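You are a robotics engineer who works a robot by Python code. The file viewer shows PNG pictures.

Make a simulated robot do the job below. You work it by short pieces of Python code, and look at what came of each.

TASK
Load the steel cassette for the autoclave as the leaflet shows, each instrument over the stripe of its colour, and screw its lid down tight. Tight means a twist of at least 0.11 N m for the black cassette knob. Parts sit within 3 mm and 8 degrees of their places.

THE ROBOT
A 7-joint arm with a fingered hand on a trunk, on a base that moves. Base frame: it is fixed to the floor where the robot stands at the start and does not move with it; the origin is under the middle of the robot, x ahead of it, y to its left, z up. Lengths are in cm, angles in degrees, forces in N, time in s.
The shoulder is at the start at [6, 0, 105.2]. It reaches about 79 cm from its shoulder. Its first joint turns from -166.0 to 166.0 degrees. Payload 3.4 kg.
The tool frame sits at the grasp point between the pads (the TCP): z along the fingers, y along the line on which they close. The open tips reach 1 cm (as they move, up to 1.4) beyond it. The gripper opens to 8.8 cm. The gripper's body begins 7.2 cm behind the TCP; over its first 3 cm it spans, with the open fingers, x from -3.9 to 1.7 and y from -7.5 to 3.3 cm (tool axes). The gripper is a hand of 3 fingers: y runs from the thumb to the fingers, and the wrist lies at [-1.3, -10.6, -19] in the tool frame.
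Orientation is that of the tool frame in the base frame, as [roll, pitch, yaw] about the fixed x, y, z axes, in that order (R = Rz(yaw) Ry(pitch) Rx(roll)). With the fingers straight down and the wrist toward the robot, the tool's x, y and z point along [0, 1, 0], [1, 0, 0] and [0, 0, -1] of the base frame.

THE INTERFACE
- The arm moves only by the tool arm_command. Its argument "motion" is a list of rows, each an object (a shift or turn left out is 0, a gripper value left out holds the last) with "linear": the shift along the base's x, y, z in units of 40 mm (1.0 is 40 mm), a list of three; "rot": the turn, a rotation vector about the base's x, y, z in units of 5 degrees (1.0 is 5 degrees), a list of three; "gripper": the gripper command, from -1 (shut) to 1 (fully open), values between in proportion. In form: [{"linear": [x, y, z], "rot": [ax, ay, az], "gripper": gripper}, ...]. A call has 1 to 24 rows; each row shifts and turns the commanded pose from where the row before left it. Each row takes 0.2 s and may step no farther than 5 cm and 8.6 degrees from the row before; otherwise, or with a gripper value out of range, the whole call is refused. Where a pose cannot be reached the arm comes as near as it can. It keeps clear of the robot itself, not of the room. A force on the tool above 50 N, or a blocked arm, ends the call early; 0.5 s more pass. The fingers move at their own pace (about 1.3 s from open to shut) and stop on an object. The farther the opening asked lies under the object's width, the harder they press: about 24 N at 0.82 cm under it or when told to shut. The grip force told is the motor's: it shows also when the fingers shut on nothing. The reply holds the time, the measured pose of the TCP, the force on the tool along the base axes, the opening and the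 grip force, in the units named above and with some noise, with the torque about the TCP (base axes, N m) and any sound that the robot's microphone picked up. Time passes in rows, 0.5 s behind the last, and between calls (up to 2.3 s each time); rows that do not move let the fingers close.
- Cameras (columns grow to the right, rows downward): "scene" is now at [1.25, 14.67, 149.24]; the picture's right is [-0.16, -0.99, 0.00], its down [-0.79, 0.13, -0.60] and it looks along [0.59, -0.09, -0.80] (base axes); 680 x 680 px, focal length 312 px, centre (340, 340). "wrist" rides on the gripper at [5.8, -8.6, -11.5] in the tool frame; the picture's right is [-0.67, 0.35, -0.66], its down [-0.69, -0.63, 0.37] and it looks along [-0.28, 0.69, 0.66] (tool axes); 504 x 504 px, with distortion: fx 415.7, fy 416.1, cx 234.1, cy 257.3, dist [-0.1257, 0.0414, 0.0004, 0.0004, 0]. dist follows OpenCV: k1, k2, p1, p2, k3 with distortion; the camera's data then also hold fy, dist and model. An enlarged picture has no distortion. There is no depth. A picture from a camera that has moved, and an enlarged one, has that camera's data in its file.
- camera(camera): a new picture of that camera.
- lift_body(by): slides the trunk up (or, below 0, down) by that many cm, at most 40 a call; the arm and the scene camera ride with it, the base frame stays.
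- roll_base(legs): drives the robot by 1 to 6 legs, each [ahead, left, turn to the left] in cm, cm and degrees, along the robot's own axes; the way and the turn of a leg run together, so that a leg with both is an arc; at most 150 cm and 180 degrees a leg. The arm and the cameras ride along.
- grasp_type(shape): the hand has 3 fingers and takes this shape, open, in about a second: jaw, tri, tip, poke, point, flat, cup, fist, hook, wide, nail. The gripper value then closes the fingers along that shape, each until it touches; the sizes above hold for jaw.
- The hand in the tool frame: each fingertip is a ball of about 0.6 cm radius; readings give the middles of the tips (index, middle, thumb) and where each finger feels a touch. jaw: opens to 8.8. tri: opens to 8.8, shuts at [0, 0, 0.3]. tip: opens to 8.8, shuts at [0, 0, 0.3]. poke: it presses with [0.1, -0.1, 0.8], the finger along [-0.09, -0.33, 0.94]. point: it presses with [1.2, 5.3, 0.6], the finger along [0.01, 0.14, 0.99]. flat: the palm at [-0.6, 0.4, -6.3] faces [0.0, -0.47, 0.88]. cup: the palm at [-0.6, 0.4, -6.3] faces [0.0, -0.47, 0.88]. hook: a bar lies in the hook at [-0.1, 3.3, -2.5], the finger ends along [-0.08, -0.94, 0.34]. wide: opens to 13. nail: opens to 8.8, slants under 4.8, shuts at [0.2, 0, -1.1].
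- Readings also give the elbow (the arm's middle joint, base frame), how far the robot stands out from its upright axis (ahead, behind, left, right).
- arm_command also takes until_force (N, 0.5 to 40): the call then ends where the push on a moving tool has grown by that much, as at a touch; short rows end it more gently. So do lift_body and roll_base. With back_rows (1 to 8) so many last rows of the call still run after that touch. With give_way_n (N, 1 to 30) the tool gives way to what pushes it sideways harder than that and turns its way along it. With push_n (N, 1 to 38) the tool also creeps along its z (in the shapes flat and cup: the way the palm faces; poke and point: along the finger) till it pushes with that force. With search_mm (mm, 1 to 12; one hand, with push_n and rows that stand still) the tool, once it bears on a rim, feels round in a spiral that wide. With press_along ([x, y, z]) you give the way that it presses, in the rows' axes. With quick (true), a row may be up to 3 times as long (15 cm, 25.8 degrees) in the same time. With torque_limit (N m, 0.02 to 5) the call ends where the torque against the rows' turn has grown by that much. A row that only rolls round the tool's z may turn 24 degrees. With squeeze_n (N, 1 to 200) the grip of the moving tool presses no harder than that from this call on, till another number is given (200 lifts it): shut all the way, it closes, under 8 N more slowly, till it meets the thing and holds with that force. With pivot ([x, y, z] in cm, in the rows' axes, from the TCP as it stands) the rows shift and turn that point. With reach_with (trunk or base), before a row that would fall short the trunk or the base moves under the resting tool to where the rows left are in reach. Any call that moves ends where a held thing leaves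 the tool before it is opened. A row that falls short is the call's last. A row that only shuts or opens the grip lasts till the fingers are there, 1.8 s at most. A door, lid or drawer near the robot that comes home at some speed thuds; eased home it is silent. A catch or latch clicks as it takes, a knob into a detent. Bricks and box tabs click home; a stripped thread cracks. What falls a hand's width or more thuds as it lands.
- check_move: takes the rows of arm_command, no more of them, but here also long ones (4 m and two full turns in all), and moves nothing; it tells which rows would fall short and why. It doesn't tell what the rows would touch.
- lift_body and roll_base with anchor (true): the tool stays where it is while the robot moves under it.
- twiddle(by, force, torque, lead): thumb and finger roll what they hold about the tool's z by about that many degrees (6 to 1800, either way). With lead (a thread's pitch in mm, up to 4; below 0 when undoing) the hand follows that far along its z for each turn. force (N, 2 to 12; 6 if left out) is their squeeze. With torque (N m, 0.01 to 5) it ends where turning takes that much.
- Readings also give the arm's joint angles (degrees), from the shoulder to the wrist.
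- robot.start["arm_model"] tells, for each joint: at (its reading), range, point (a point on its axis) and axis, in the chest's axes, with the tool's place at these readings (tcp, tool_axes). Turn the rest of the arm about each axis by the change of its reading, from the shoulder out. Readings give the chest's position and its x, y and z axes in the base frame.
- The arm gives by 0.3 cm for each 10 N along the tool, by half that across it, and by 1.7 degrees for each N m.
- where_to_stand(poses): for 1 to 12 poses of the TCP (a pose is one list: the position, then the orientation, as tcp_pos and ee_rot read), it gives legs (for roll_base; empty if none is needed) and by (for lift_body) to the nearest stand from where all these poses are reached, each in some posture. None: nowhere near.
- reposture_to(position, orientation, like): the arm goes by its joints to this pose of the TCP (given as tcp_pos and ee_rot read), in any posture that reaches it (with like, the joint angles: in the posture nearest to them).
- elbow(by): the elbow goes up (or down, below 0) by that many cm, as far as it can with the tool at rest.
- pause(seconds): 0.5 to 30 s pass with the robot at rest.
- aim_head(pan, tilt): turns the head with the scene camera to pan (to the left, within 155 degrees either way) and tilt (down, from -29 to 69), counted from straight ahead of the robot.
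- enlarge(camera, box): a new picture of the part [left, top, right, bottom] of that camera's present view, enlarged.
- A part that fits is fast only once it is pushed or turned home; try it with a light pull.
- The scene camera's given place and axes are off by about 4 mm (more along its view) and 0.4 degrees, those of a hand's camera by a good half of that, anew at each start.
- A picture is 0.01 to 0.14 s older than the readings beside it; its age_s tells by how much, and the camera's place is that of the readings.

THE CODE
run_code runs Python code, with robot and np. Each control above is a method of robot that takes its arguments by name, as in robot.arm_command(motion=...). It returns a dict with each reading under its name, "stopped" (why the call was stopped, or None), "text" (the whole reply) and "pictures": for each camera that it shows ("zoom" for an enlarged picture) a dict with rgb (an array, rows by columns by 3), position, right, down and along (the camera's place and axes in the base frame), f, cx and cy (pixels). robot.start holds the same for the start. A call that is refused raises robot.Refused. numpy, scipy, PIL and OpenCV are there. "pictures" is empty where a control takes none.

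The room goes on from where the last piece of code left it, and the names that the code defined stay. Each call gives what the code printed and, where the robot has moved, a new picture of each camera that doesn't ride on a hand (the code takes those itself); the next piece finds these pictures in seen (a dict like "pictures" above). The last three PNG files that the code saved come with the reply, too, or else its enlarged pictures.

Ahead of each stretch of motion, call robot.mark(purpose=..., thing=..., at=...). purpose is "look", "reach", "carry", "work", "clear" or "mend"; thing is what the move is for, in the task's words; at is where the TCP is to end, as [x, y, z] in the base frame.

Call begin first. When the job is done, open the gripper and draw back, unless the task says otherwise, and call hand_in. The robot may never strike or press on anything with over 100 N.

Request:
begin()

```text
The code runs in /workdir/runs/start0.
t: 0.0
tcp_pos: [38.29, -14.97, 114.66]
ee_rot: [-180.0, 0.1, 89.9]
wrist_force: [0.6, 0.7, 0.4]
torque: [0.02, 0.03, -0.03]
width: 8.75
gripper_force: 0.1
shape: jaw
fingertips: [[0.48, 4.94, 0.16], [-0.96, 5.05, 0.37], [-0.07, -4.99, 0.15]]
joint angles: [26.4, -16.4, -8.2, 108.0, 21.0, 58.5, -41.1]
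elbow: [2.25, 1.62, 131.01]
trunk travel left (down, up): [-52.5, 6.5]
robot x, y, heading: [0.34, 0.01, -0.3]
stands out: [44.7, 24.5, 23.8, 23.7]
chest position: [-0.04, 0.08, 105.15]
chest axes: [[1.0, 0.0, 0.0007], [0.0, 1.0, -0.0004], [-0.0007, 0.0004, 1.0]]
head pan, tilt: [-9.1, 53.4]
at 0 s; pictures: scene
```

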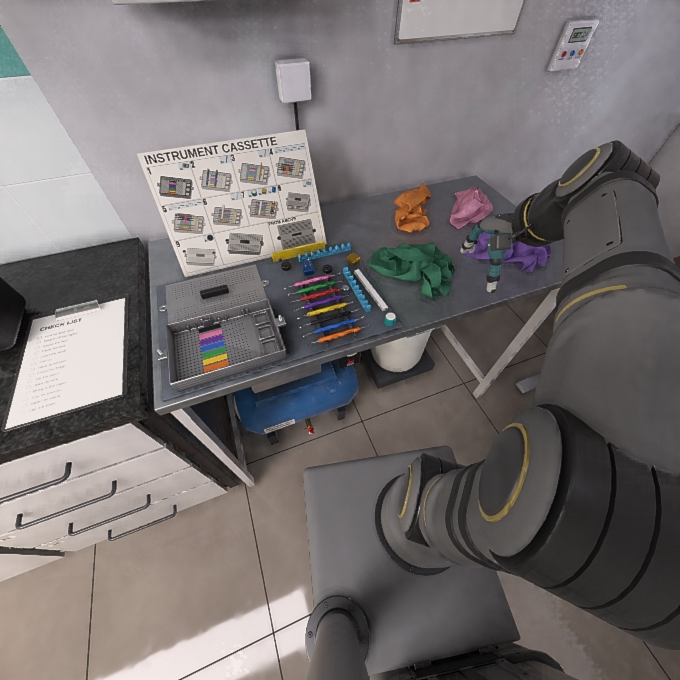

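```python
from PIL import Image
print(robot.start.keys())
print(robot.start['arm_model'])
r=robot.enlarge(camera='scene', box=[135,120,335,280])
print(r['text'])
Image.fromarray(r['pictures']['zoom']['rgb']).save('leaf.png')
r=robot.enlarge(camera='scene', box=[150,230,410,400])
Image.fromarray(r['pictures']['zoom']['rgb']).save('parts.png')
print({k:v for k,v in r['pictures']['zoom'].items() if k!='rgb'}, r['pictures']['zoom']['rgb'].shape)
```

```text
dict_keys(['stopped', 'text', 't', 'tcp_pos', 'ee_rot', 'wrist_force', 'torque', 'width', 'gripper_force', 'shape', 'fingertips', 'joint angles', 'elbow', 'trunk travel left (down, up)', 'robot x, y, heading', 'stands out', 'chest position', 'chest axes', 'head pan, tilt', 'pictures', 'arm_model'])
{'at': [26.39, -16.39, -8.19, 107.96, 20.99, 58.55, -41.09], 'range': [[-164.0, 164.0], [-84.0, 118.0], [-147.0, 147.0], [2.0, 147.0], [-164.0, 164.0], [-115.0, 115.0], [-172.0, 172.0]], 'point': [[6.06, -0.03, -15.32], [6.07, -0.04, 0.03], [4.1, 0.94, 7.53], [2.2, 1.34, 25.97], [10.43, -4.42, 29.08], [27.9, -16.28, 28.43], [32.1, -16.28, 22.84]], 'axis': [[-0.0007, 0.0004, -1.0], [0.4445, 0.8958, 0.0], [-0.2522, 0.1251, 0.9596], [0.5623, 0.8259, 0.0401], [0.8269, -0.5615, -0.0308], [0.5261, 0.753, 0.3953], [0.601, -0.0003, -0.7992]], 'slides': [False, False, False, False, False, False, False], 'tcp': [38.47, -15.01, 9.44], 'tool_axes': [[0.001, 1.0, 0.0003], [1.0, -0.001, -0.001], [-0.001, 0.0003, -1.0]]}
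3.40 times; it has an f, cx and cy of its own
{'position': array([  1.25,  14.67, 149.24]), 'right': array([-1.587e-01, -9.873e-01,  3.000e-04]), 'down': array([-0.7927,  0.1272, -0.5962]), 'along': array([ 0.5886, -0.0948, -0.8028]), 'f': 816.6, 'cx': 496.9, 'cy': 405.4, 'age_s': 0.118} (680, 680, 3)
at 0 s; pictures: leaf.png, parts.png
```

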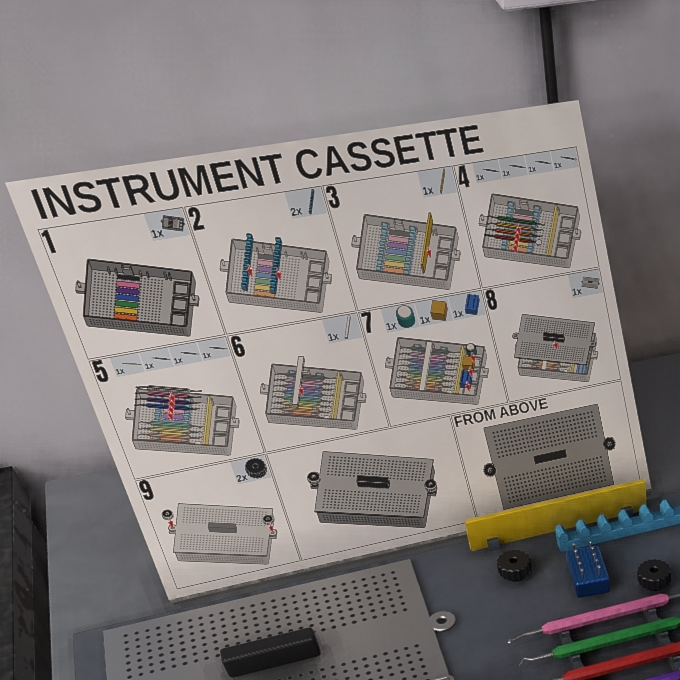

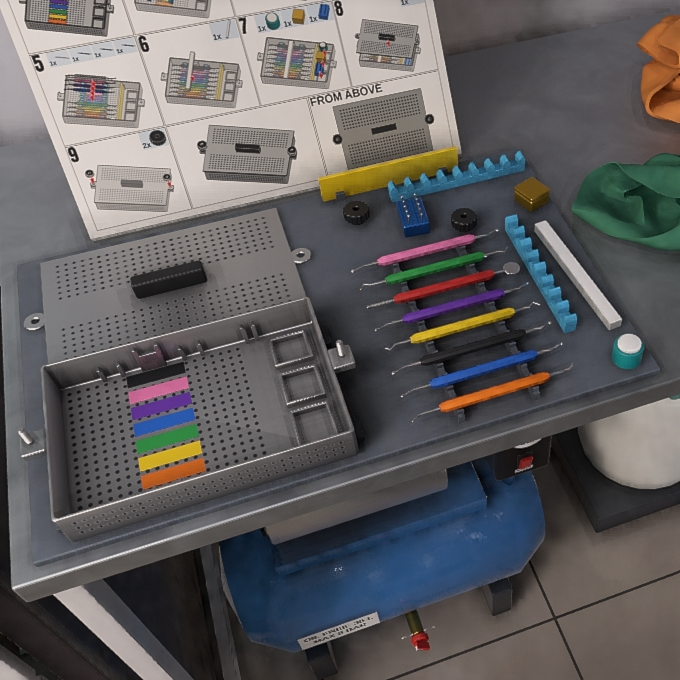

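```python
def zoom(box, name=None, cam='scene'):
    r=robot.enlarge(camera=cam, box=list(box))
    p=r['pictures']['zoom']
    if name: Image.fromarray(p['rgb']).save(name)
    return p
zoom([145,160,245,230],'a.png')
zoom([225,140,325,210],'b.png')
zoom([160,185,250,275],'c.png')
```

```text
at 0 s; pictures: a.png, b.png, c.png
```

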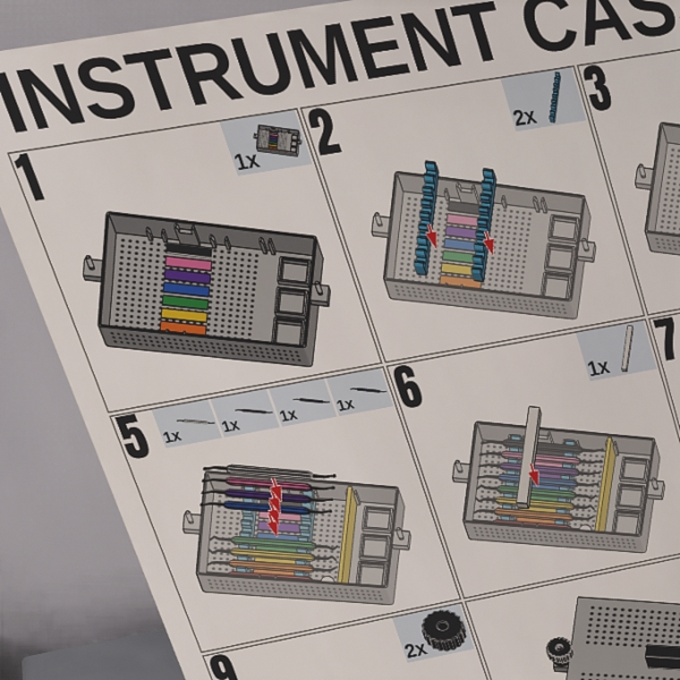

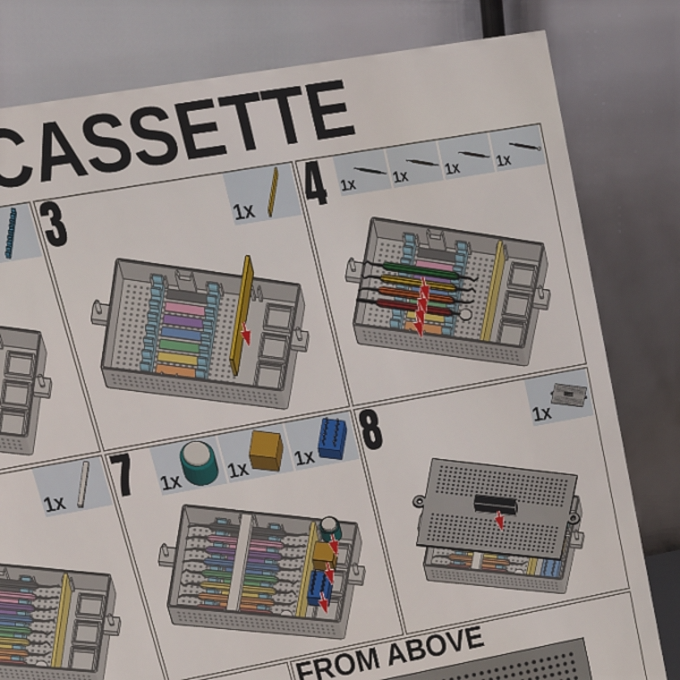

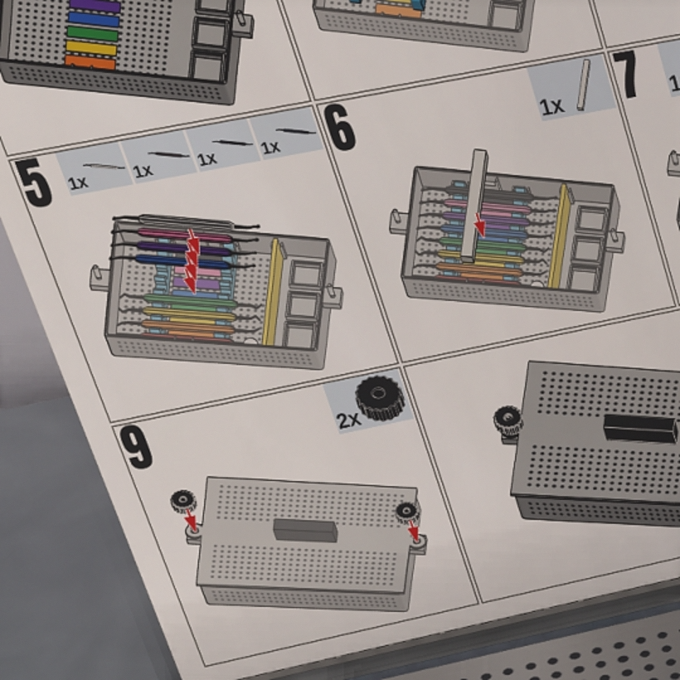

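```python
zc=zoom([150,280,290,420],'a.png')
zp=zoom([262,228,372,338],'b.png')
zi=zoom([280,255,400,375],'c.png')
```

```text
at 0 s; pictures: a.png, b.png, c.png
```

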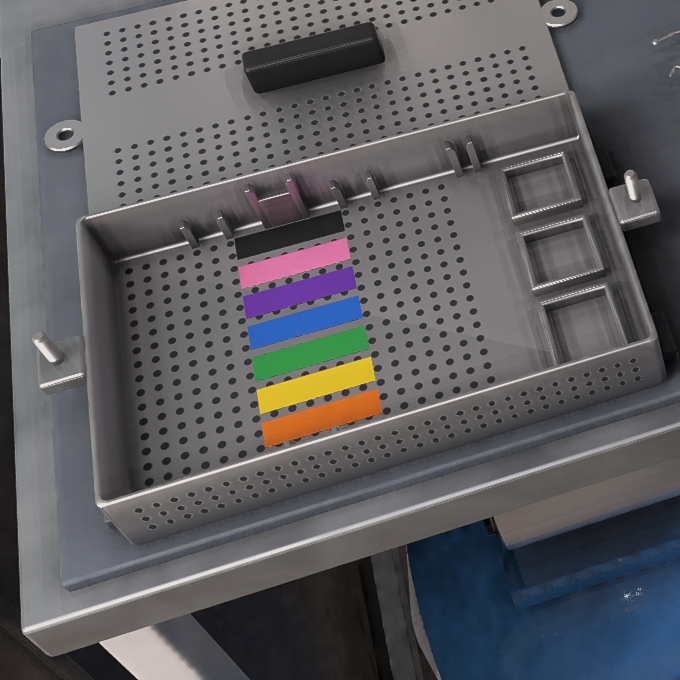

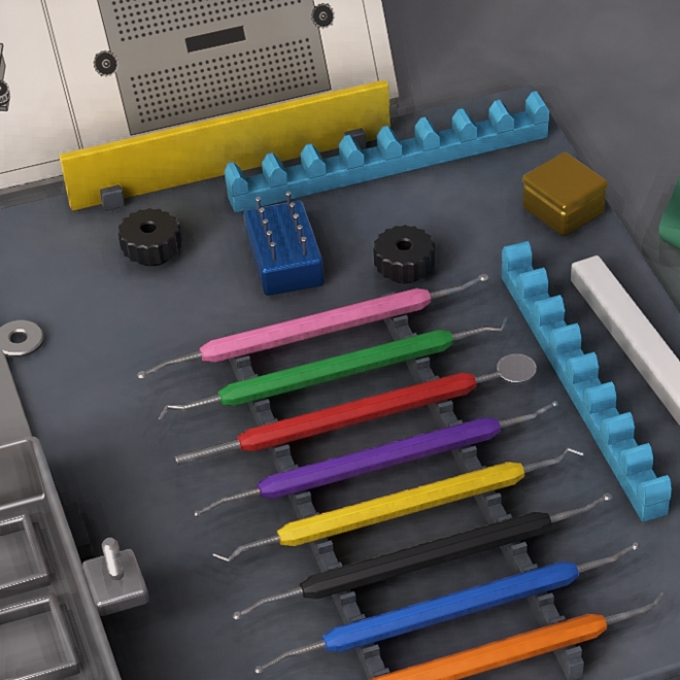

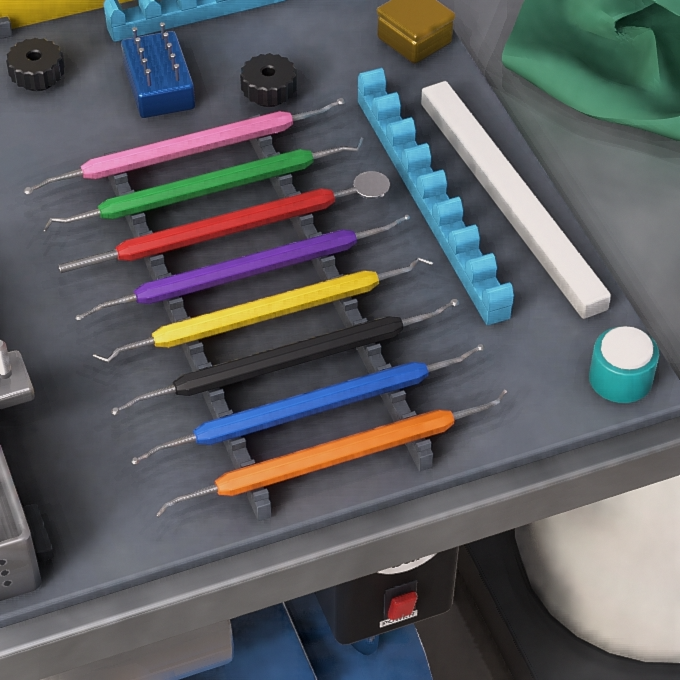

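```python
r=robot.camera(camera='wrist')
print(r['text'])
w0=r['pictures']['wrist']
print({k:v for k,v in w0.items() if k!='rgb'})
Image.fromarray(w0['rgb']).save('a.png')
zoom([245,180,290,225],'b.png')
zoom([270,148,315,193],'c.png')
s0=robot.start['pictures']['scene']
print({k:v for k,v in s0.items() if k!='rgb'})
```

```text
taken
{'position': array([ 29.65,  -9.19, 126.12]), 'right': array([ 0.3481, -0.6694,  0.6564]), 'down': array([-0.6297, -0.6855, -0.3653]), 'along': array([ 0.6945, -0.2862, -0.6602]), 'f': 415.7, 'cx': 234.1, 'cy': 257.3, 'fy': 416.1, 'dist': array([-0.1257,  0.0414,  0.0004,  0.0004,  0.    ]), 'model': 'radial', 'age_s': 0.109}
{'position': array([  1.25,  14.67, 149.24]), 'right': array([-1.587e-01, -9.873e-01,  3.000e-04]), 'down': array([-0.7927,  0.1272, -0.5962]), 'along': array([ 0.5886, -0.0948, -0.8028]), 'f': 312.2, 'cx': 340.0, 'cy': 340.0, 'age_s': 0.118}
at 0 s; pictures: a.png, b.png, c.png
```

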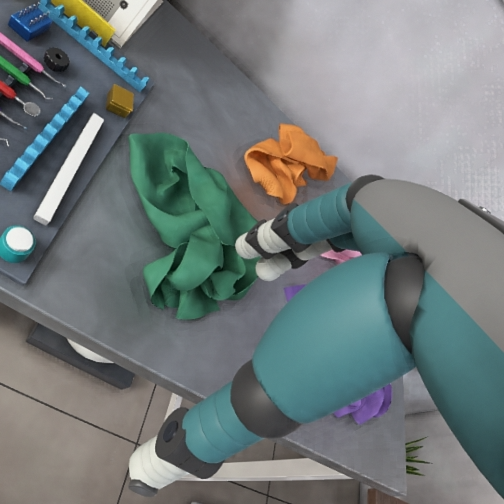

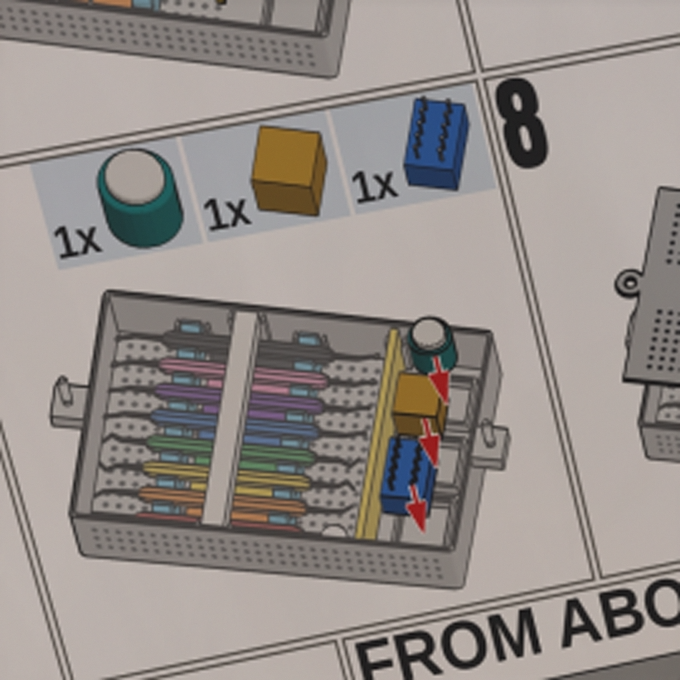

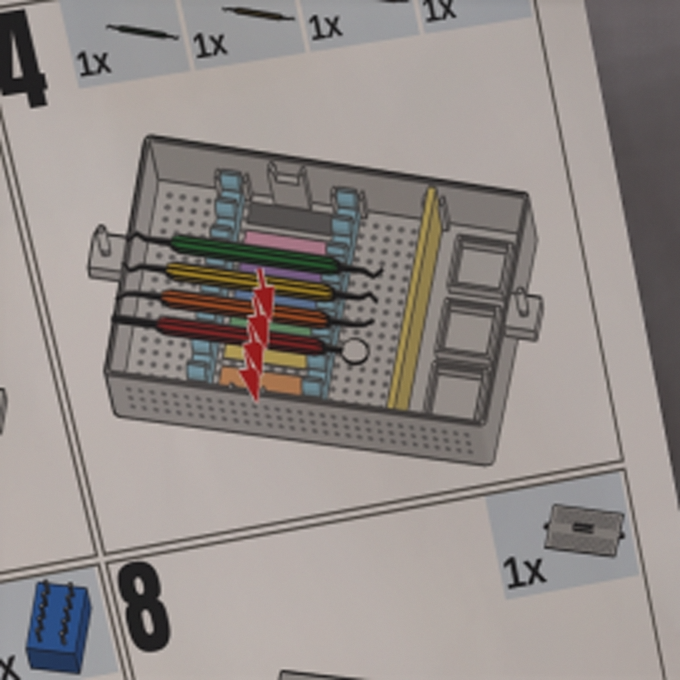

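```python
import cv2
from scipy.spatial.transform import Rotation as Rot
from PIL import ImageDraw
np.set_printoptions(precision=2, suppress=True, linewidth=150)
def axes(p):
    R=np.array([p['right'],p['down'],p['along']],float)
    U,_,Vt=np.linalg.svd(R); return U@Vt
def ray(p,u,v):
    if 'dist' in p and p.get('dist') is not None and np.any(p['dist']):
        K=np.array([[p['f'],0,p['cx']],[0,p.get('fy',p['f']),p['cy']],[0,0,1]])
        x,y=cv2.undistortPoints(np.array([[[u,v]]],float),K,np.array(p['dist']))[0,0]
    else:
        x=(u-p['cx'])/p['f']; y=(v-p['cy'])/p.get('fy',p['f'])
    d=axes(p).T@np.array([x,y,1.]); return np.array(p['position'],float), d/np.linalg.norm(d)
def proj(p,X):
    X=np.atleast_2d(X).astype(float)
    c=(X-p['position'])@axes(p).T
    x=c[:,0]/c[:,2]; y=c[:,1]/c[:,2]
    if 'dist' in p and p.get('dist') is not None and np.any(p['dist']):
        k1,k2,p1,p2,k3=p['dist']; r2=x*x+y*y; s=1+k1*r2+k2*r2**2+k3*r2**3
        x,y=x*s+2*p1*x*y+p2*(r2+2*x*x), y*s+p1*(r2+2*y*y)+2*p2*x*y
    return np.c_[p['f']*x+p['cx'], p.get('fy',p['f'])*y+p['cy']]
def onz(p,u,v,z):
    o,d=ray(p,u,v); return o+d*(z-o[2])/d[2]
def tri(*obs):
    A=np.zeros((3,3)); b=np.zeros(3); rs=[]
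    for p,u,v in obs:
        o,d=ray(p,u,v); M=np.eye(3)-np.outer(d,d); A+=M; b+=M@o; rs.append((o,M))
    X=np.linalg.solve(A,b); return X,[round(float(np.linalg.norm(M@(X-o))),2) for o,M in rs]
wz1=zoom([0,0,170,170],'a.png','wrist')
wz2=zoom([0,100,190,290],'b.png','wrist')
print({k:v for k,v in wz1.items() if k!='rgb'}, wz1['rgb'].shape)
```

```text
{'position': array([ 29.65,  -9.19, 126.12]), 'right': array([ 0.35, -0.67,  0.66]), 'down': array([-0.63, -0.69, -0.37]), 'along': array([ 0.69, -0.29, -0.66]), 'f': 1100.5, 'cx': 673.2, 'cy': 736.9, 'age_s': 0.109} (504, 504, 3)
at 0 s; pictures: a.png, b.png
```

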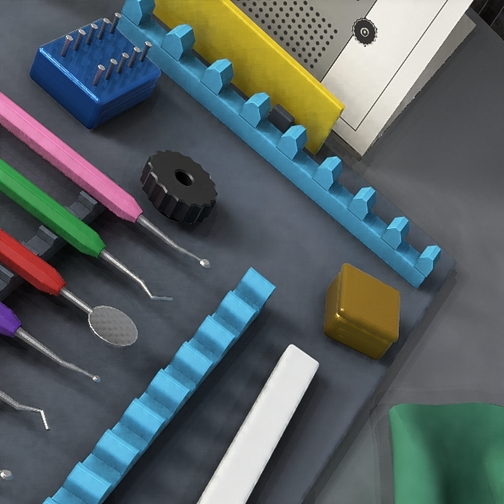

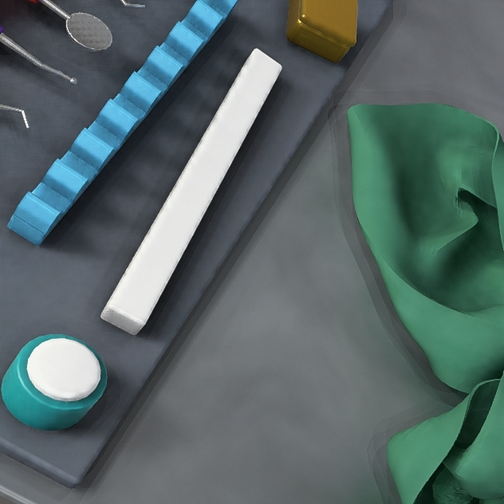

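```python
for n,a,b in [('knobR',(zp,403,244),(wz1,184,177)),('pinkball',(zp,483,278),(wz1,205,262)),('mirror',(zp,516,368),(wz1,113,326)),
 ('purple tip',(zp,555,404),(wz1,97,378)),('jar top',(zi,627,347),(wz2,64,368)),('bar br',(zi,608,310),(wz2,137,334)),('bar bl',(zi,584,318),(wz2,101,317)),
 ('rackfar br',(zp,549,137),(wz1,418,287)),('rack near bl',(zi,487,324),(wz2,9,227)),('rack near br',(zi,510,318),(wz2,38,246)),
 ('div top r',(zp,388,82),(wz1,344,107)),('amber top near',(zp,564,207),(wz1,337,313)),('amber far',(zp,565,152),(wz1,343,263)),('bar far top r',(zp,596,256),(wz1,320,363)),('leaf knob',(zp,322,16),(wz1,364,32))]:
    print(n,*tri(a,b))
```

```text
knobR [69.2   7.34 91.11] [0.16, 0.16]
pinkball [66.6   4.09 90.97] [0.11, 0.11]
mirror [60.66  3.59 90.99] [0.15, 0.15]
purple tip [58.35  2.32 90.93] [0.13, 0.13]
jar top [48.52 -5.53 91.58] [0.16, 0.16]
bar br [52.82 -6.05 89.19] [0.11, 0.11]
bar bl [52.21 -4.77 89.49] [0.16, 0.16]
rackfar br [77.76 -0.96 89.61] [0.08, 0.08]
rack near bl [52.55 -0.38 89.45] [0.18, 0.18]
rack near br [52.74 -1.48 89.46] [0.18, 0.18]
div top r [79.05  6.69 92.65] [0.14, 0.14]
amber top near [70.3  -0.29 91.21] [0.25, 0.25]
amber far [68.28  0.16 95.47] [0.58, 0.58]
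bar far top r [68.14 -1.39 90.19] [0.1, 0.1]
leaf knob [83.99  9.28 93.15] [0.18, 0.18]
at 0 s; pictures: none, as the robot has not moved
```

```python
def tiles(box, cam='scene', step=None):
    size=113 if cam=='scene' else 126
    l,t,rr,b=box; out=[]
    nx=int(np.ceil((rr-l)/(size-10))); ny=int(np.ceil((b-t)/(size-10)))
    for x in np.linspace(l,max(l,rr-size),nx):
        for y in np.linspace(t,max(t,b-size),ny):
            out.append(zoom([int(x),int(y),int(x)+size,int(y)+size],None,cam))
    return out
def ortho(ps,z,xr,yr,res=0.05,name=None,grid=5,marks=None):
    # picture: up = +x, left = +y
    if isinstance(ps,dict): ps=[ps]
    xs=np.arange(xr[1],xr[0],-res); ys=np.arange(yr[1],yr[0],-res)
    Y,X=np.meshgrid(ys,xs); P=np.c_[X.ravel(),Y.ravel(),np.full(X.size,z)]
    out=np.zeros(X.shape+(3,),np.uint8); best=np.full(X.shape,-1e9)
    for p in ps:
        uv=proj(p,P).reshape(X.shape+(2,)).astype(np.float32)
        h,w=p['rgb'].shape[:2]
        m=np.minimum(np.minimum(uv[...,0],w-1-uv[...,0]),np.minimum(uv[...,1],h-1-uv[...,1]))
        im=cv2.remap(np.ascontiguousarray(p['rgb']),uv[...,0],uv[...,1],cv2.INTER_CUBIC)
        k=(m>0)&(m>best); out[k]=im[k]; best[k]=m[k]
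    I=Image.fromarray(out); d=ImageDraw.Draw(I)
    if grid:
        for x in np.arange(np.ceil(xr[0]/grid)*grid,xr[1],grid):
            v=(xr[1]-x)/res; d.line([(0,v),(12,v)],fill=(255,255,0)); d.text((14,v-5),f'{x:g}',fill=(255,255,0))
            for y in np.arange(np.ceil(yr[0]/grid)*grid,yr[1],grid):
                u=(yr[1]-y)/res; d.line([(u-2,v),(u+2,v)],fill=(255,255,0)); d.line([(u,v-2),(u,v+2)],fill=(255,255,0))
        for y in np.arange(np.ceil(yr[0]/grid)*grid,yr[1],grid):
            u=(yr[1]-y)/res; d.line([(u,0),(u,12)],fill=(255,255,0)); d.text((u-5,14),f'{y:g}',fill=(255,255,0))
    if marks is not None:
        for m in marks:
            u=(yr[1]-m[1])/res; v=(xr[1]-m[0])/res; d.ellipse([u-3,v-3,u+3,v+3],outline=(255,0,0))
    if name: I.save(name)
    return I
T0=tiles([145,225,415,420])
ortho(T0,89.4,(40,88),(-12,56),0.06,'a.png')
for n,uv in [('base fl',(305,467)),('base fr',(452,446)),('compressor',(280,440)),('tableleg',(250,485)),('cab corner',(240,482)),('cab',(60,555))]:
    print(n,[onz(s0,*uv,z) for z in (0,15,30)])
```

```text
base fl [array([41.79, 24.32,  0.  ]), array([37.71, 23.35, 15.  ]), array([33.64, 22.38, 30.  ])]
base fr [array([ 40.23, -45.59,   0.  ]), array([ 36.31, -39.53,  15.  ]), array([ 32.4 , -33.47,  30.  ])]
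compressor [array([56.09, 35.04,  0.  ]), array([50.58, 32.99, 15.  ]), array([45.07, 30.95, 30.  ])]
tableleg [array([38.04, 49.07,  0.  ]), array([34.34, 45.61, 15.  ]), array([30.64, 42.15, 30.  ])]
cab corner [array([40.  , 53.47,  0.  ]), array([36.11, 49.57, 15.  ]), array([32.21, 45.67, 30.  ])]
cab [array([ 24.  , 122.67,   0.  ]), array([ 21.71, 111.81,  15.  ]), array([ 19.43, 100.96,  30.  ])]
at 0 s; pictures: a.png
```

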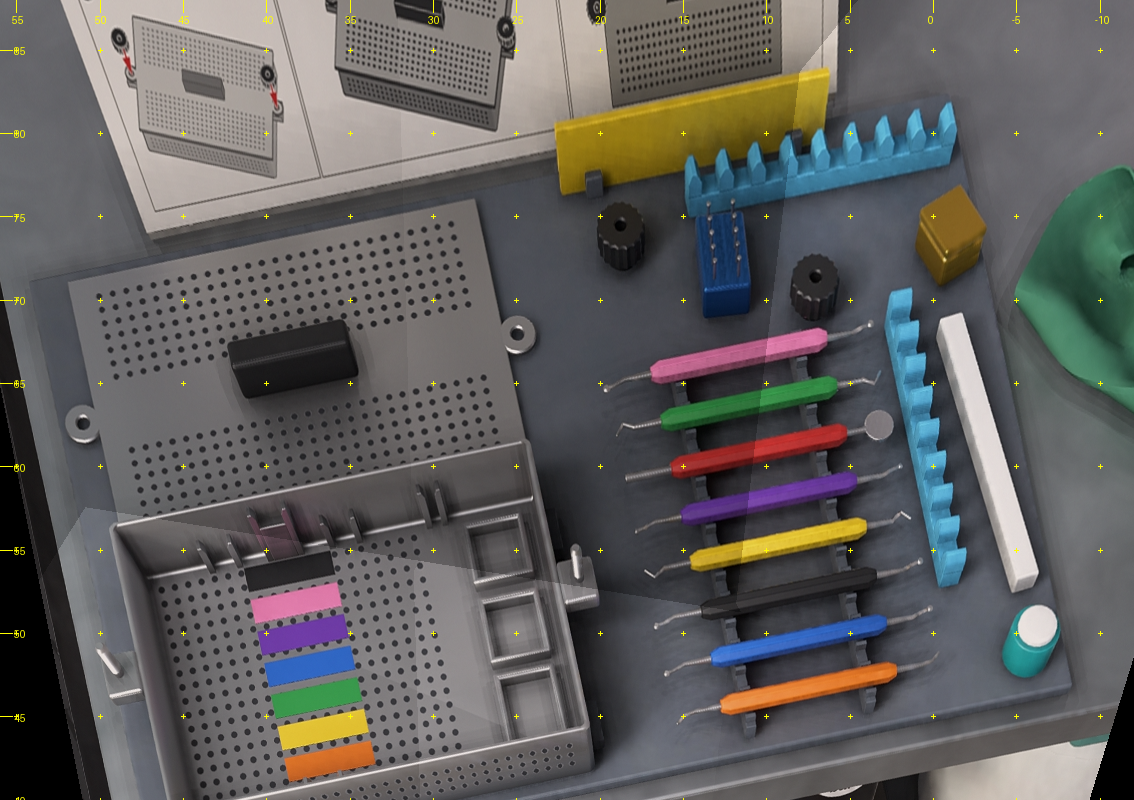

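```python
zh=zoom([445,195,558,308],'a.png')
zoom([170,340,470,640],'b.png')
def eul(R): return Rot.from_matrix(R).as_euler('xyz',degrees=True)
def mat(e): return Rot.from_euler('xyz',e,degrees=True).as_matrix()
def down(h):
    # fingers straight down, tool y (thumb->fingers) heading h degrees
    return mat([180,0,90+h])
print(down(0))
H=11.4
poses=[[60,-0.5,90.5,180,0,90+H+90],[77,6.5,90.5,180,0,90+H],[78,14.5,92,180,0,90+H],[47,38,91,180,0,90+H+90],[64,38,91,180,0,90+H],[46,47,94,180,0,90+H],[48.5,-5.5,91,180,0,90+H],[42,37,91,180,0,90+H]]
r=robot.where_to_stand(poses=poses); print(r['text'])
```

```text
[[ 0.  1.  0.]
 [ 1. -0. -0.]
 [ 0.  0. -1.]]
legs: [[15.0, 7.5, 0.0]]
by: 0.0
at 0 s; pictures: scene, a.png, b.png
```

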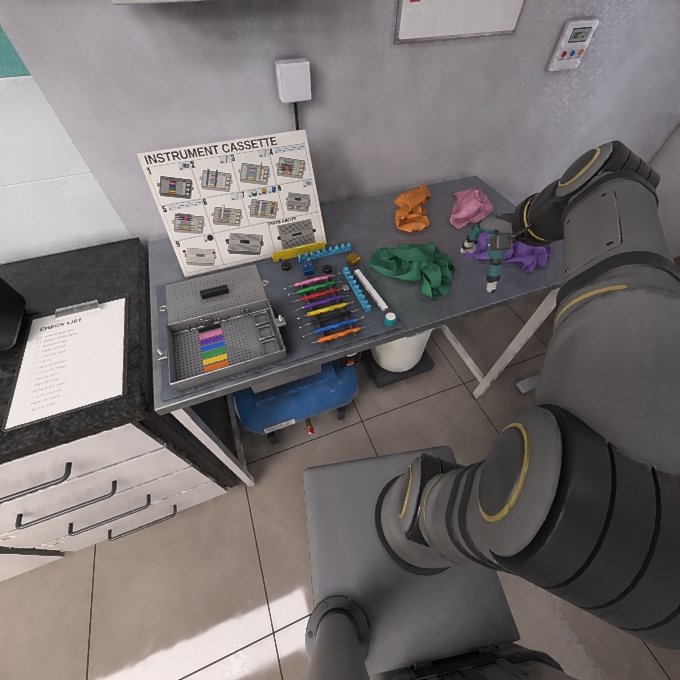

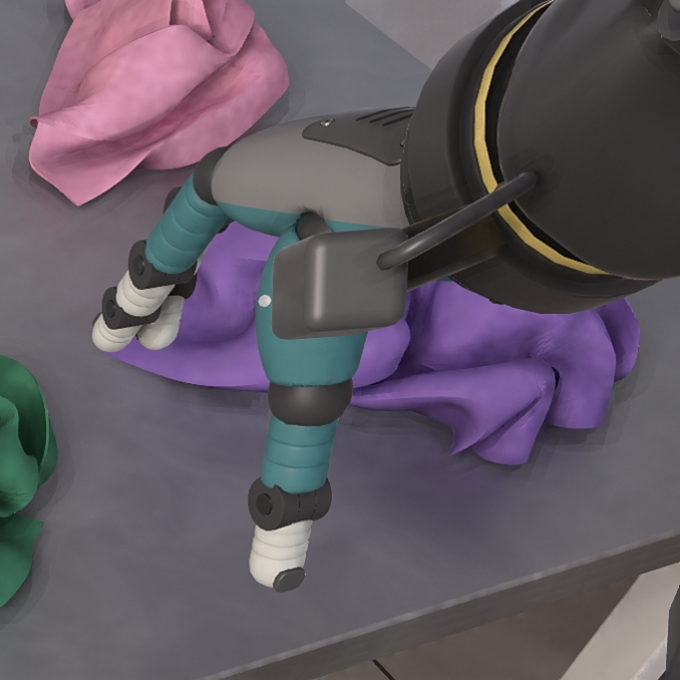

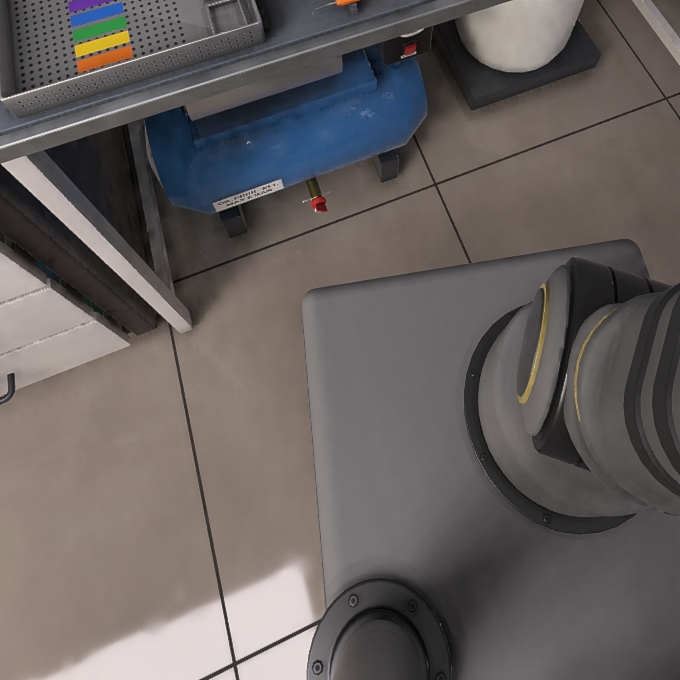

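```python
from scipy.optimize import least_squares
AM=robot.start['arm_model']; q0=np.array(AM['at']); PT=np.array(AM['point']); AX=np.array(AM['axis']); AX=AX/np.linalg.norm(AX,axis=1)[:,None]; RG=np.array(AM['range'])
def fk(q):
    R=np.eye(3); t=np.zeros(3); pts=[]
    for i in range(7):
        pts.append(R@PT[i]+t)
        Ri=Rot.from_rotvec(AX[i]*np.radians(q[i]-q0[i])).as_matrix()
        t=R@(PT[i]-Ri@PT[i])+t; R=R@Ri
    return R@np.array(AM['tcp'])+t, R@np.array(AM['tool_axes']).T, np.array(pts)
def ik(p,R,qs):
    def f(q):
        pp,RR,_=fk(q); return np.r_[pp-p,30*Rot.from_matrix(RR@R.T).as_rotvec(),0.002*(q-qs),0.002*q[2]]
    s=least_squares(f,np.clip(qs,RG[:,0]+1,RG[:,1]-1),bounds=(RG[:,0],RG[:,1])); return s.x,np.linalg.norm(s.fun[:6])
print(np.linalg.norm(PT[3]-PT[1]),np.linalg.norm(PT[5]-PT[3]))
tp=[('rackA',59.4,-11.7,90.5,90),('rackA-',59.4,-11.7,90.5,-90),('cas rack',53.3,31,91,90),('cas rack-',53.3,31,91,-90),('rackB',76.7,-11,90.5,0),('div',79.3,-1.2,92,0),('cas div',53.3,18,92,90),('red',46.5,27,91,0),('orange',48,-1,91,0),('lid',70,24.6,91,0),('postL',54,37,95,0),('postR',54,10,95,0),('jar',46.4,-15,91,0),('amber',70,-15,91,30)]
for u0,v0 in [(12,6),(15,8),(12,12)]:
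    print(u0,v0)
    for n,u,v,z,h in tp:
        q,e=ik(np.array([u-u0,v-v0,z-105.15]),down(h),q0); print('  ',n,q.round(0),round(e,2),fk(q)[2][3].round(0))
```

```text
26.26337563985254 31.257095194531434
12 6
   rackA [  39.   48.    9.   68.   24.   86. -128.] 0.0 [ 23. -13.  15.]
   rackA- [-17.  31. -33. 104. -28.  46.  99.] 0.0 [22.  3. 21.]
   cas rack [ -4.  25.  20. 107.  40.  42. -97.] 0.0 [20.  2. 22.]
   cas rack- [ 92. -84.  88.  75.  48. 100.  98.] 0.0 [10. 26.  3.]
   rackB [ 20.  49.  -2.  67.  26.  32. -39.] 0.0 [27. -8. 15.]
   div [  6.  48.  -6.  66.  19.  31. -22.] 0.0 [27. -3. 15.]
   cas div [  10.   18.   13.  114.   42.   55. -114.] 0.0 [17. -1. 24.]
   red [-27.   1.  21. 138. -64.  30. 102.] 0.01 [ 9.  3. 26.]
   orange [ 15.  -9.  -8. 147.  56.  15. -75.] 1.41 [ 5. -0. 26.]
   lid [-43.  37. -27.  91.   1.  21.  25.] 0.0 [20. 11. 19.]
   postL [-49.  19.   0. 106. -47.  39.  82.] 0.0 [14.  9. 24.]
   postR [ 20.  -9.  25. 139.   1.  13.   5.] 0.0 [ 5.  2. 26.]
   jar [  42.    4.   -9.  134.   63.   33. -103.] 0.0 [10. -4. 26.]
   amber [ 36.  48.   6.  67.  36.  52. -82.] 0.0 [ 24. -12.  15.]
15 8
   rackA [  43.   45.    8.   73.   24.   85. -133.] 0.0 [ 22. -14.  16.]
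   rackA- [-11.  25. -29. 110. -36.  44. 102.] 0.0 [20.  1. 22.]
   cas rack [  -3.   18.   19.  117.   46.   42. -103.] 0.0 [17.  2. 24.]
   cas rack- [ 84. -84.  87.  88.  47.  97.  94.] 0.0 [ 7. 26.  3.]
   rackB [ 24.  44.   0.  75.  29.  30. -46.] 0.0 [25. -9. 16.]
   div [ 10.  41.  -4.  77.  22.  27. -28.] 0.0 [25. -4. 17.]
   cas div [  11.   12.   11.  122.   44.   56. -119.] 0.0 [15. -1. 25.]
   red [ 35. -45.  79. 146.  48.  23.   8.] 0.0 [-7. 13. 19.]
   orange [ 22. -10. -10. 147.  53.  22. -79.] 2.77 [ 5. -0. 26.]
   lid [-47.  31. -31. 102.   1.  17.  23.] 0.0 [18. 10. 21.]
   postL [-43.  12.   9. 115. -51.  40.  88.] 0.0 [12.  6. 25.]
   postR [ 18. -17.  19. 145.  18.  14. -15.] 0.0 [ 2.  2. 26.]
   jar [  47.    4.  -12.  135.   61.   37. -108.] 0.0 [ 9. -4. 26.]
   amber [ 40.  45.   6.  73.  38.  53. -87.] 0.0 [ 22. -13.  16.]
12 12
   rackA [  42.   59.    7.   49.   23.   96. -130.] 0.0 [ 24. -16.  11.]
   rackA- [-17.  37. -44.  99. -15.  40.  83.] 0.0 [24.  3. 19.]
   cas rack [   3.   21.   18.  112.   43.   47. -106.] 0.0 [19.  0. 23.]
   cas rack- [ 89. -84.  87.  90.  47.  93.  89.] 0.0 [ 9. 26.  3.]
   rackB [ 26.  56.  -1.  54.  27.  39. -43.] 0.0 [ 27. -10.  12.]
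   div [ 14.  51.  -4.  60.  22.  35. -29.] 0.0 [28. -6. 14.]
   cas div [  17.   18.   11.  114.   39.   60. -120.] 0.0 [17. -3. 24.]
   red [ 42. -33.  75. 147.  40.  14.   2.] 0.2 [-2. 11. 22.]
   orange [ 28.  -5.  -8. 144.  66.  22. -95.] 0.0 [ 7. -1. 26.]
   lid [-35.  32. -24.  97.   6.  17.  13.] 0.0 [20.  8. 20.]
   postL [-36.  10.   7. 117. -50.  34.  81.] 0.0 [12.  5. 25.]
   postR [ 14.  -8.   7. 139.  23.  14. -27.] 0.0 [ 6.  0. 26.]
   jar [  51.   13.   -7.  123.   59.   39. -104.] 0.0 [12. -7. 25.]
   amber [ 40.  59.   4.  48.  34.  62. -81.] 0.0 [ 25. -15.  11.]
at 0 s; pictures: none, as the robot has not moved
```

```python
for u0,v0,dz in [(9,4,-8),(10,4,-14),(11,2,-12)]:
    print(u0,v0,dz)
    for n,u,v,z,h in tp:
        if n.endswith('-'): continue
        q,e=ik(np.array([u-u0,v-v0,z-105.15-dz]),down(h),q0); print('  ',n,q.round(0),round(e,2),fk(q)[2][3].round(0))
```

```text
9 4 -8
   rackA [  34.   48.    8.   54.   27.   97. -119.] 0.0 [ 24. -12.  15.]
   cas rack [ -9.  23.  17.  92.  34.  54. -84.] 0.0 [19.  3. 23.]
   rackB [ 15.  51.  -5.  48.  19.  47. -26.] 0.0 [28. -6. 14.]
   div [  4.  53.  -8.  42.  13.  49. -12.] 0.0 [29. -2. 13.]
   cas div [   6.   16.   12.  100.   37.   65. -100.] 0.0 [16. -0. 24.]
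   red [-19.  -4.  27. 125. -41.  38.  74.] 0.0 [ 7.  2. 26.]
   orange [ 19. -19.   3. 140.  25.  25. -35.] 0.0 [ 1.  2. 26.]
   lid [-33.  36. -15.  73.  -9.  38.  29.] 0.0 [22.  9. 19.]
   postL [-48.  20.   1.  89. -36.  51.  66.] 0.0 [14.  9. 23.]
   postR [ 12. -10.  19. 124.  -4.  30.  11.] 0.0 [ 5.  1. 26.]
   jar [ 33.  -6. -11. 128.  41.  37. -73.] 0.0 [ 6. -1. 26.]
   amber [ 30.  48.   3.  52.  32.  63. -69.] 0.0 [ 25. -11.  15.]
10 4 -14
   rackA [  34.   44.    7.   49.   28.  104. -115.] 0.0 [ 23. -11.  16.]
   cas rack [-10.  18.  16.  88.  33.  62. -78.] 0.0 [17.  3. 24.]
   rackB [ 16.  48.  -5.  43.  18.  55. -24.] 0.0 [27. -6. 15.]
   div [  4.  51.  -7.  34.  12.  58. -10.] 0.01 [28. -2. 14.]
   cas div [  4.  10.  10.  96.  37.  73. -95.] 0.0 [14. -0. 25.]
   red [ 45. -48.  66. 120.  37.  50.  10.] 0.0 [-5. 15. 18.]
   orange [ 22. -26.   5. 134.  20.  38. -29.] 0.0 [-2.  3. 25.]
   lid [-31.  31. -10.  69. -12.  47.  29.] 0.0 [20.  8. 21.]
   postL [-45.  17.   5.  82. -34.  60.  61.] 0.0 [13.  8. 24.]
   postR [ 14. -16.  20. 117.   2.  41.   6.] 0.0 [ 2.  2. 26.]
   jar [ 33. -12. -12. 122.  32.  47. -62.] 0.0 [ 4.  1. 26.]
   amber [ 30.  45.   2.  46.  31.  71. -65.] 0.0 [ 24. -10.  16.]
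11 2 -12
   rackA [  34.   38.    8.   62.   28.   97. -118.] 0.0 [ 22. -10.  18.]
   cas rack [-12.  19.  17.  91.  33.  57. -77.] 0.0 [17.  3. 24.]
   rackB [ 13.  42.  -5.  56.  18.  47. -24.] 0.0 [25. -5. 17.]
   div [ 1. 44. -8. 49. 11. 50. -9.] 0.0 [27. -1. 16.]
   cas div [  2.   9.  11. 101.  38.  68. -95.] 0.0 [14.  0. 25.]
   red [-15.  -8.  35. 120. -33.  46.  69.] 0.0 [ 5.  2. 26.]
   orange [ 21. -29.   7. 139.  21.  35. -27.] 0.0 [-3.  4. 24.]
   lid [-34.  31. -11.  72. -14.  44.  34.] 0.0 [20.  9. 20.]
   postL [-49.  19.   3.  82. -35.  59.  66.] 0.0 [14.  9. 24.]
   postR [ 15. -17.  25. 121.   1.  38.  11.] 0.0 [ 2.  3. 26.]
   jar [ 31. -16. -12. 129.  32.  43. -62.] 0.0 [ 2.  1. 26.]
   amber [ 29.  39.   3.  60.  32.  63. -68.] 0.0 [23. -9. 18.]
at 0 s; pictures: none, as the robot has not moved
```

```python
LOG=[]
def show(r,keys=('t','tcp_pos','ee_rot','wrist_force','torque','width','gripper_force','stopped')):
    LOG.append(r); print({k:r.get(k) for k in keys})
robot.mark(purpose='reach', thing='near blue rack', at=[50.7,-2,104.7])
r=robot.roll_base(legs=[[10.35,4.1,11.7]]); print(r['text']); R1=r
r=robot.camera(camera='scene'); s1=r['pictures']['scene']
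print({k:v for k,v in s1.items() if k!='rgb'})
r=robot.camera(camera='wrist'); w1=r['pictures']['wrist']; Image.fromarray(w1['rgb']).save('a.png')
```

```text
t: 1.3
tcp_pos: [50.28, -1.6, 114.51]
ee_rot: [179.9, 0.0, 101.8]
wrist_force: [0.8, -0.5, -0.4]
torque: [0.0, 0.01, 0.0]
width: 8.76
gripper_force: 0.1
shape: jaw
fingertips: [[0.48, 4.94, 0.16], [-0.96, 5.05, 0.37], [-0.07, -4.99, 0.15]]
joint angles: [26.4, -16.4, -8.1, 108.0, 21.0, 58.5, -41.0]
elbow: [11.88, 6.77, 131.22]
trunk travel left (down, up): [-52.5, 6.5]
robot x, y, heading: [10.11, 5.36, 11.9]
stands out: [44.6, 26.3, 27.9, 26.6]
chest position: [9.63, 5.14, 105.2]
chest axes: [[0.9786, 0.2055, 0.0014], [-0.2055, 0.9786, -0.0001], [-0.0014, -0.0001, 1.0]]
head pan, tilt: [-9.1, 53.4]
{'position': array([  7.96,  19.67, 149.24]), 'right': array([ 0.05, -1.  , -0.  ]), 'down': array([-0.8 , -0.04, -0.6 ]), 'along': array([ 0.6 ,  0.03, -0.8 ]), 'f': 312.2, 'cx': 340.0, 'cy': 340.0, 'age_s': 0.121}
at 1 s; pictures: scene, a.png
```

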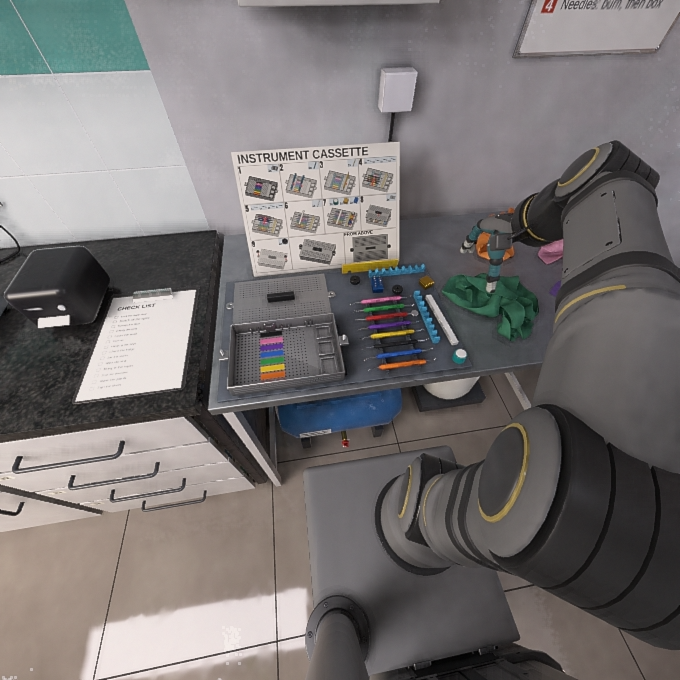

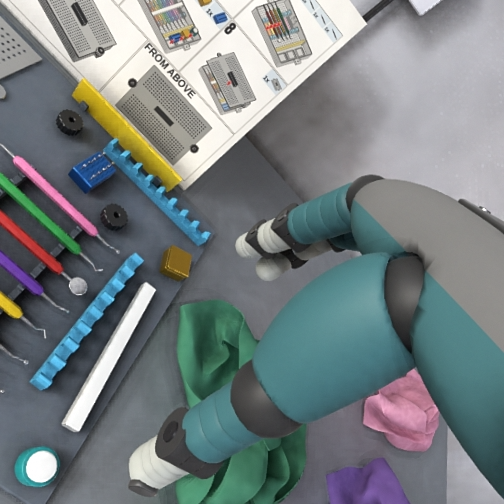

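```python
np.set_printoptions(precision=3)
for i in range(3):
    p=robot.camera(camera='wrist')['pictures']['wrist']; print(p['position'],p['along'])
    p=robot.camera(camera='scene')['pictures']['scene']; print(p['position'],p['along'])
T1=tiles([215,240,480,410])
W1=tiles([0,60,260,504],'wrist')
r=robot.lift_body(by=-10); print(r['text']); R2=r
s2=robot.camera(camera='scene')['pictures']['scene']
w2=robot.camera(camera='wrist')['pictures']['wrist']; Image.fromarray(w2['rgb']).save('a.png')
```

```text
[ 40.63   2.22 126.09] [ 0.74  -0.139 -0.658]
[  7.96  19.67 149.24] [ 0.596  0.029 -0.802]
[ 40.63   2.22 126.09] [ 0.74  -0.139 -0.658]
[  7.96  19.67 149.24] [ 0.596  0.029 -0.802]
[ 40.63   2.22 126.09] [ 0.74  -0.139 -0.658]
[  7.96  19.67 149.24] [ 0.596  0.029 -0.802]
t: 3.1
tcp_pos: [50.44, -1.66, 104.7]
ee_rot: [179.9, 0.0, 101.8]
wrist_force: [-0.1, -0.6, 0.3]
torque: [0.01, 0.0, -0.03]
width: 8.76
gripper_force: 0.1
shape: jaw
fingertips: [[0.48, 4.94, 0.16], [-0.96, 5.05, 0.37], [-0.07, -4.99, 0.15]]
joint angles: [26.3, -16.4, -8.2, 107.9, 20.9, 58.6, -41.0]
elbow: [11.52, 7.16, 121.26]
trunk travel left (down, up): [-42.5, 16.5]
robot x, y, heading: [10.11, 5.35, 11.8]
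stands out: [44.7, 26.3, 27.9, 26.7]
chest position: [9.73, 5.2, 95.21]
chest axes: [[0.9788, 0.2049, 0.0007], [-0.2049, 0.9788, -0.0004], [-0.0007, 0.0002, 1.0]]
head pan, tilt: [-9.1, 53.4]
at 3 s; pictures: scene, a.png
```

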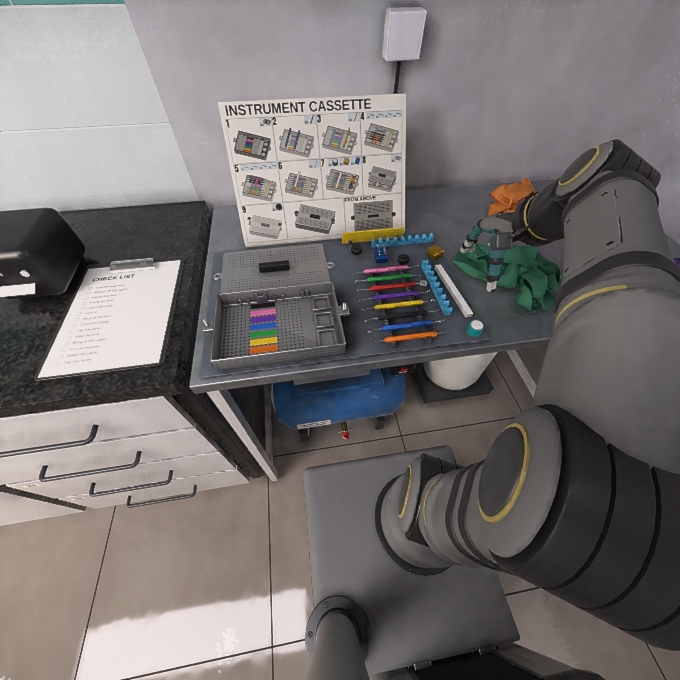

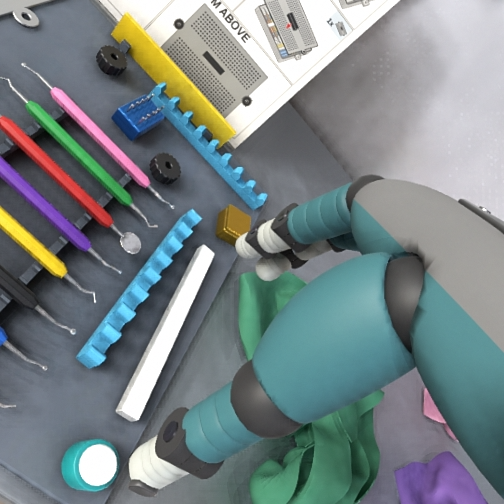

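```python
T2=tiles([195,215,495,385])
W2=tiles([0,0,280,504],'wrist')
H=11.4
def TB(P):
    P=np.asarray(P,float); c,s=np.cos(np.radians(H)),np.sin(np.radians(H))
    return P@np.array([[c,s,0],[-s,c,0],[0,0,1]])
def BT(P):
    P=np.asarray(P,float); c,s=np.cos(np.radians(H)),np.sin(np.radians(H))
    return P@np.array([[c,-s,0],[s,c,0],[0,0,1]])
def warp(ps,P):
    if isinstance(ps,dict): ps=[ps]
    sh=P.shape[:2]; out=np.zeros(sh+(3,),np.uint8); best=np.full(sh,-1e9); ims=[]; acc=np.zeros(sh+(3,)); ws=np.zeros(sh)
    for p in ps:
        Q=P.reshape(-1,3)
        uv=proj(p,Q).reshape(sh+(2,)).astype(np.float32)
        h,w=p['rgb'].shape[:2]
        m=np.minimum(np.minimum(uv[...,0],w-1-uv[...,0]),np.minimum(uv[...,1],h-1-uv[...,1]))
        if m.max()<=0: continue
        im=cv2.remap(np.ascontiguousarray(p['rgb']),uv[...,0],uv[...,1],cv2.INTER_CUBIC)
        wt=np.clip(m,0,60)**2; acc+=im*wt[...,None]; ws+=wt
    return (acc/np.maximum(ws,1e-9)[...,None]).clip(0,255).astype(np.uint8), ws>0
def top(ps,z,ur,vr,res=0.04,name=None,grid=2,marks=None,lines=None):
    us=np.arange(ur[1],ur[0],-res); vs=np.arange(vr[1],vr[0],-res)
    V,U=np.meshgrid(vs,us); P=TB(np.stack([U,V,np.full(U.shape,z)],-1))
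    out,_=warp(ps,P); I=Image.fromarray(out); d=ImageDraw.Draw(I)
    px=lambda u,v:((vr[1]-v)/res,(ur[1]-u)/res)
    if grid:
        for u in np.arange(np.ceil(ur[0]/grid)*grid,ur[1],grid):
            y=px(u,0)[1]; d.line([(0,y),(8,y)],fill=(255,255,0)); d.text((10,y-5),f'{u:g}',fill=(255,255,0))
            for v in np.arange(np.ceil(vr[0]/grid)*grid,vr[1],grid):
                x=px(u,v)[0]; d.line([(x-2,y),(x+2,y)],fill=(255,255,0)); d.line([(x,y-2),(x,y+2)],fill=(255,255,0))
        for v in np.arange(np.ceil(vr[0]/grid)*grid,vr[1],grid):
            x=px(0,v)[0]; d.line([(x,0),(x,8)],fill=(255,255,0)); d.text((x-5,10),f'{v:g}',fill=(255,255,0))
    for m in (marks if marks is not None else []):
        x,y=px(m[0],m[1]); d.ellipse([x-3,y-3,x+3,y+3],outline=(255,0,0))
    for l in (lines or []): d.line([px(*a[:2]) for a in l],fill=(255,0,0))
    if name: I.save(name)
    return I
top(T2,89.5,(42,82),(5,43),0.04,'a.png')
top(T2,89.5,(42,84),(-20,10),0.04,'b.png')
top(W2,89.5,(42,84),(-20,10),0.04,'c.png')
```

```text
at 3 s; pictures: a.png, b.png, c.png
```

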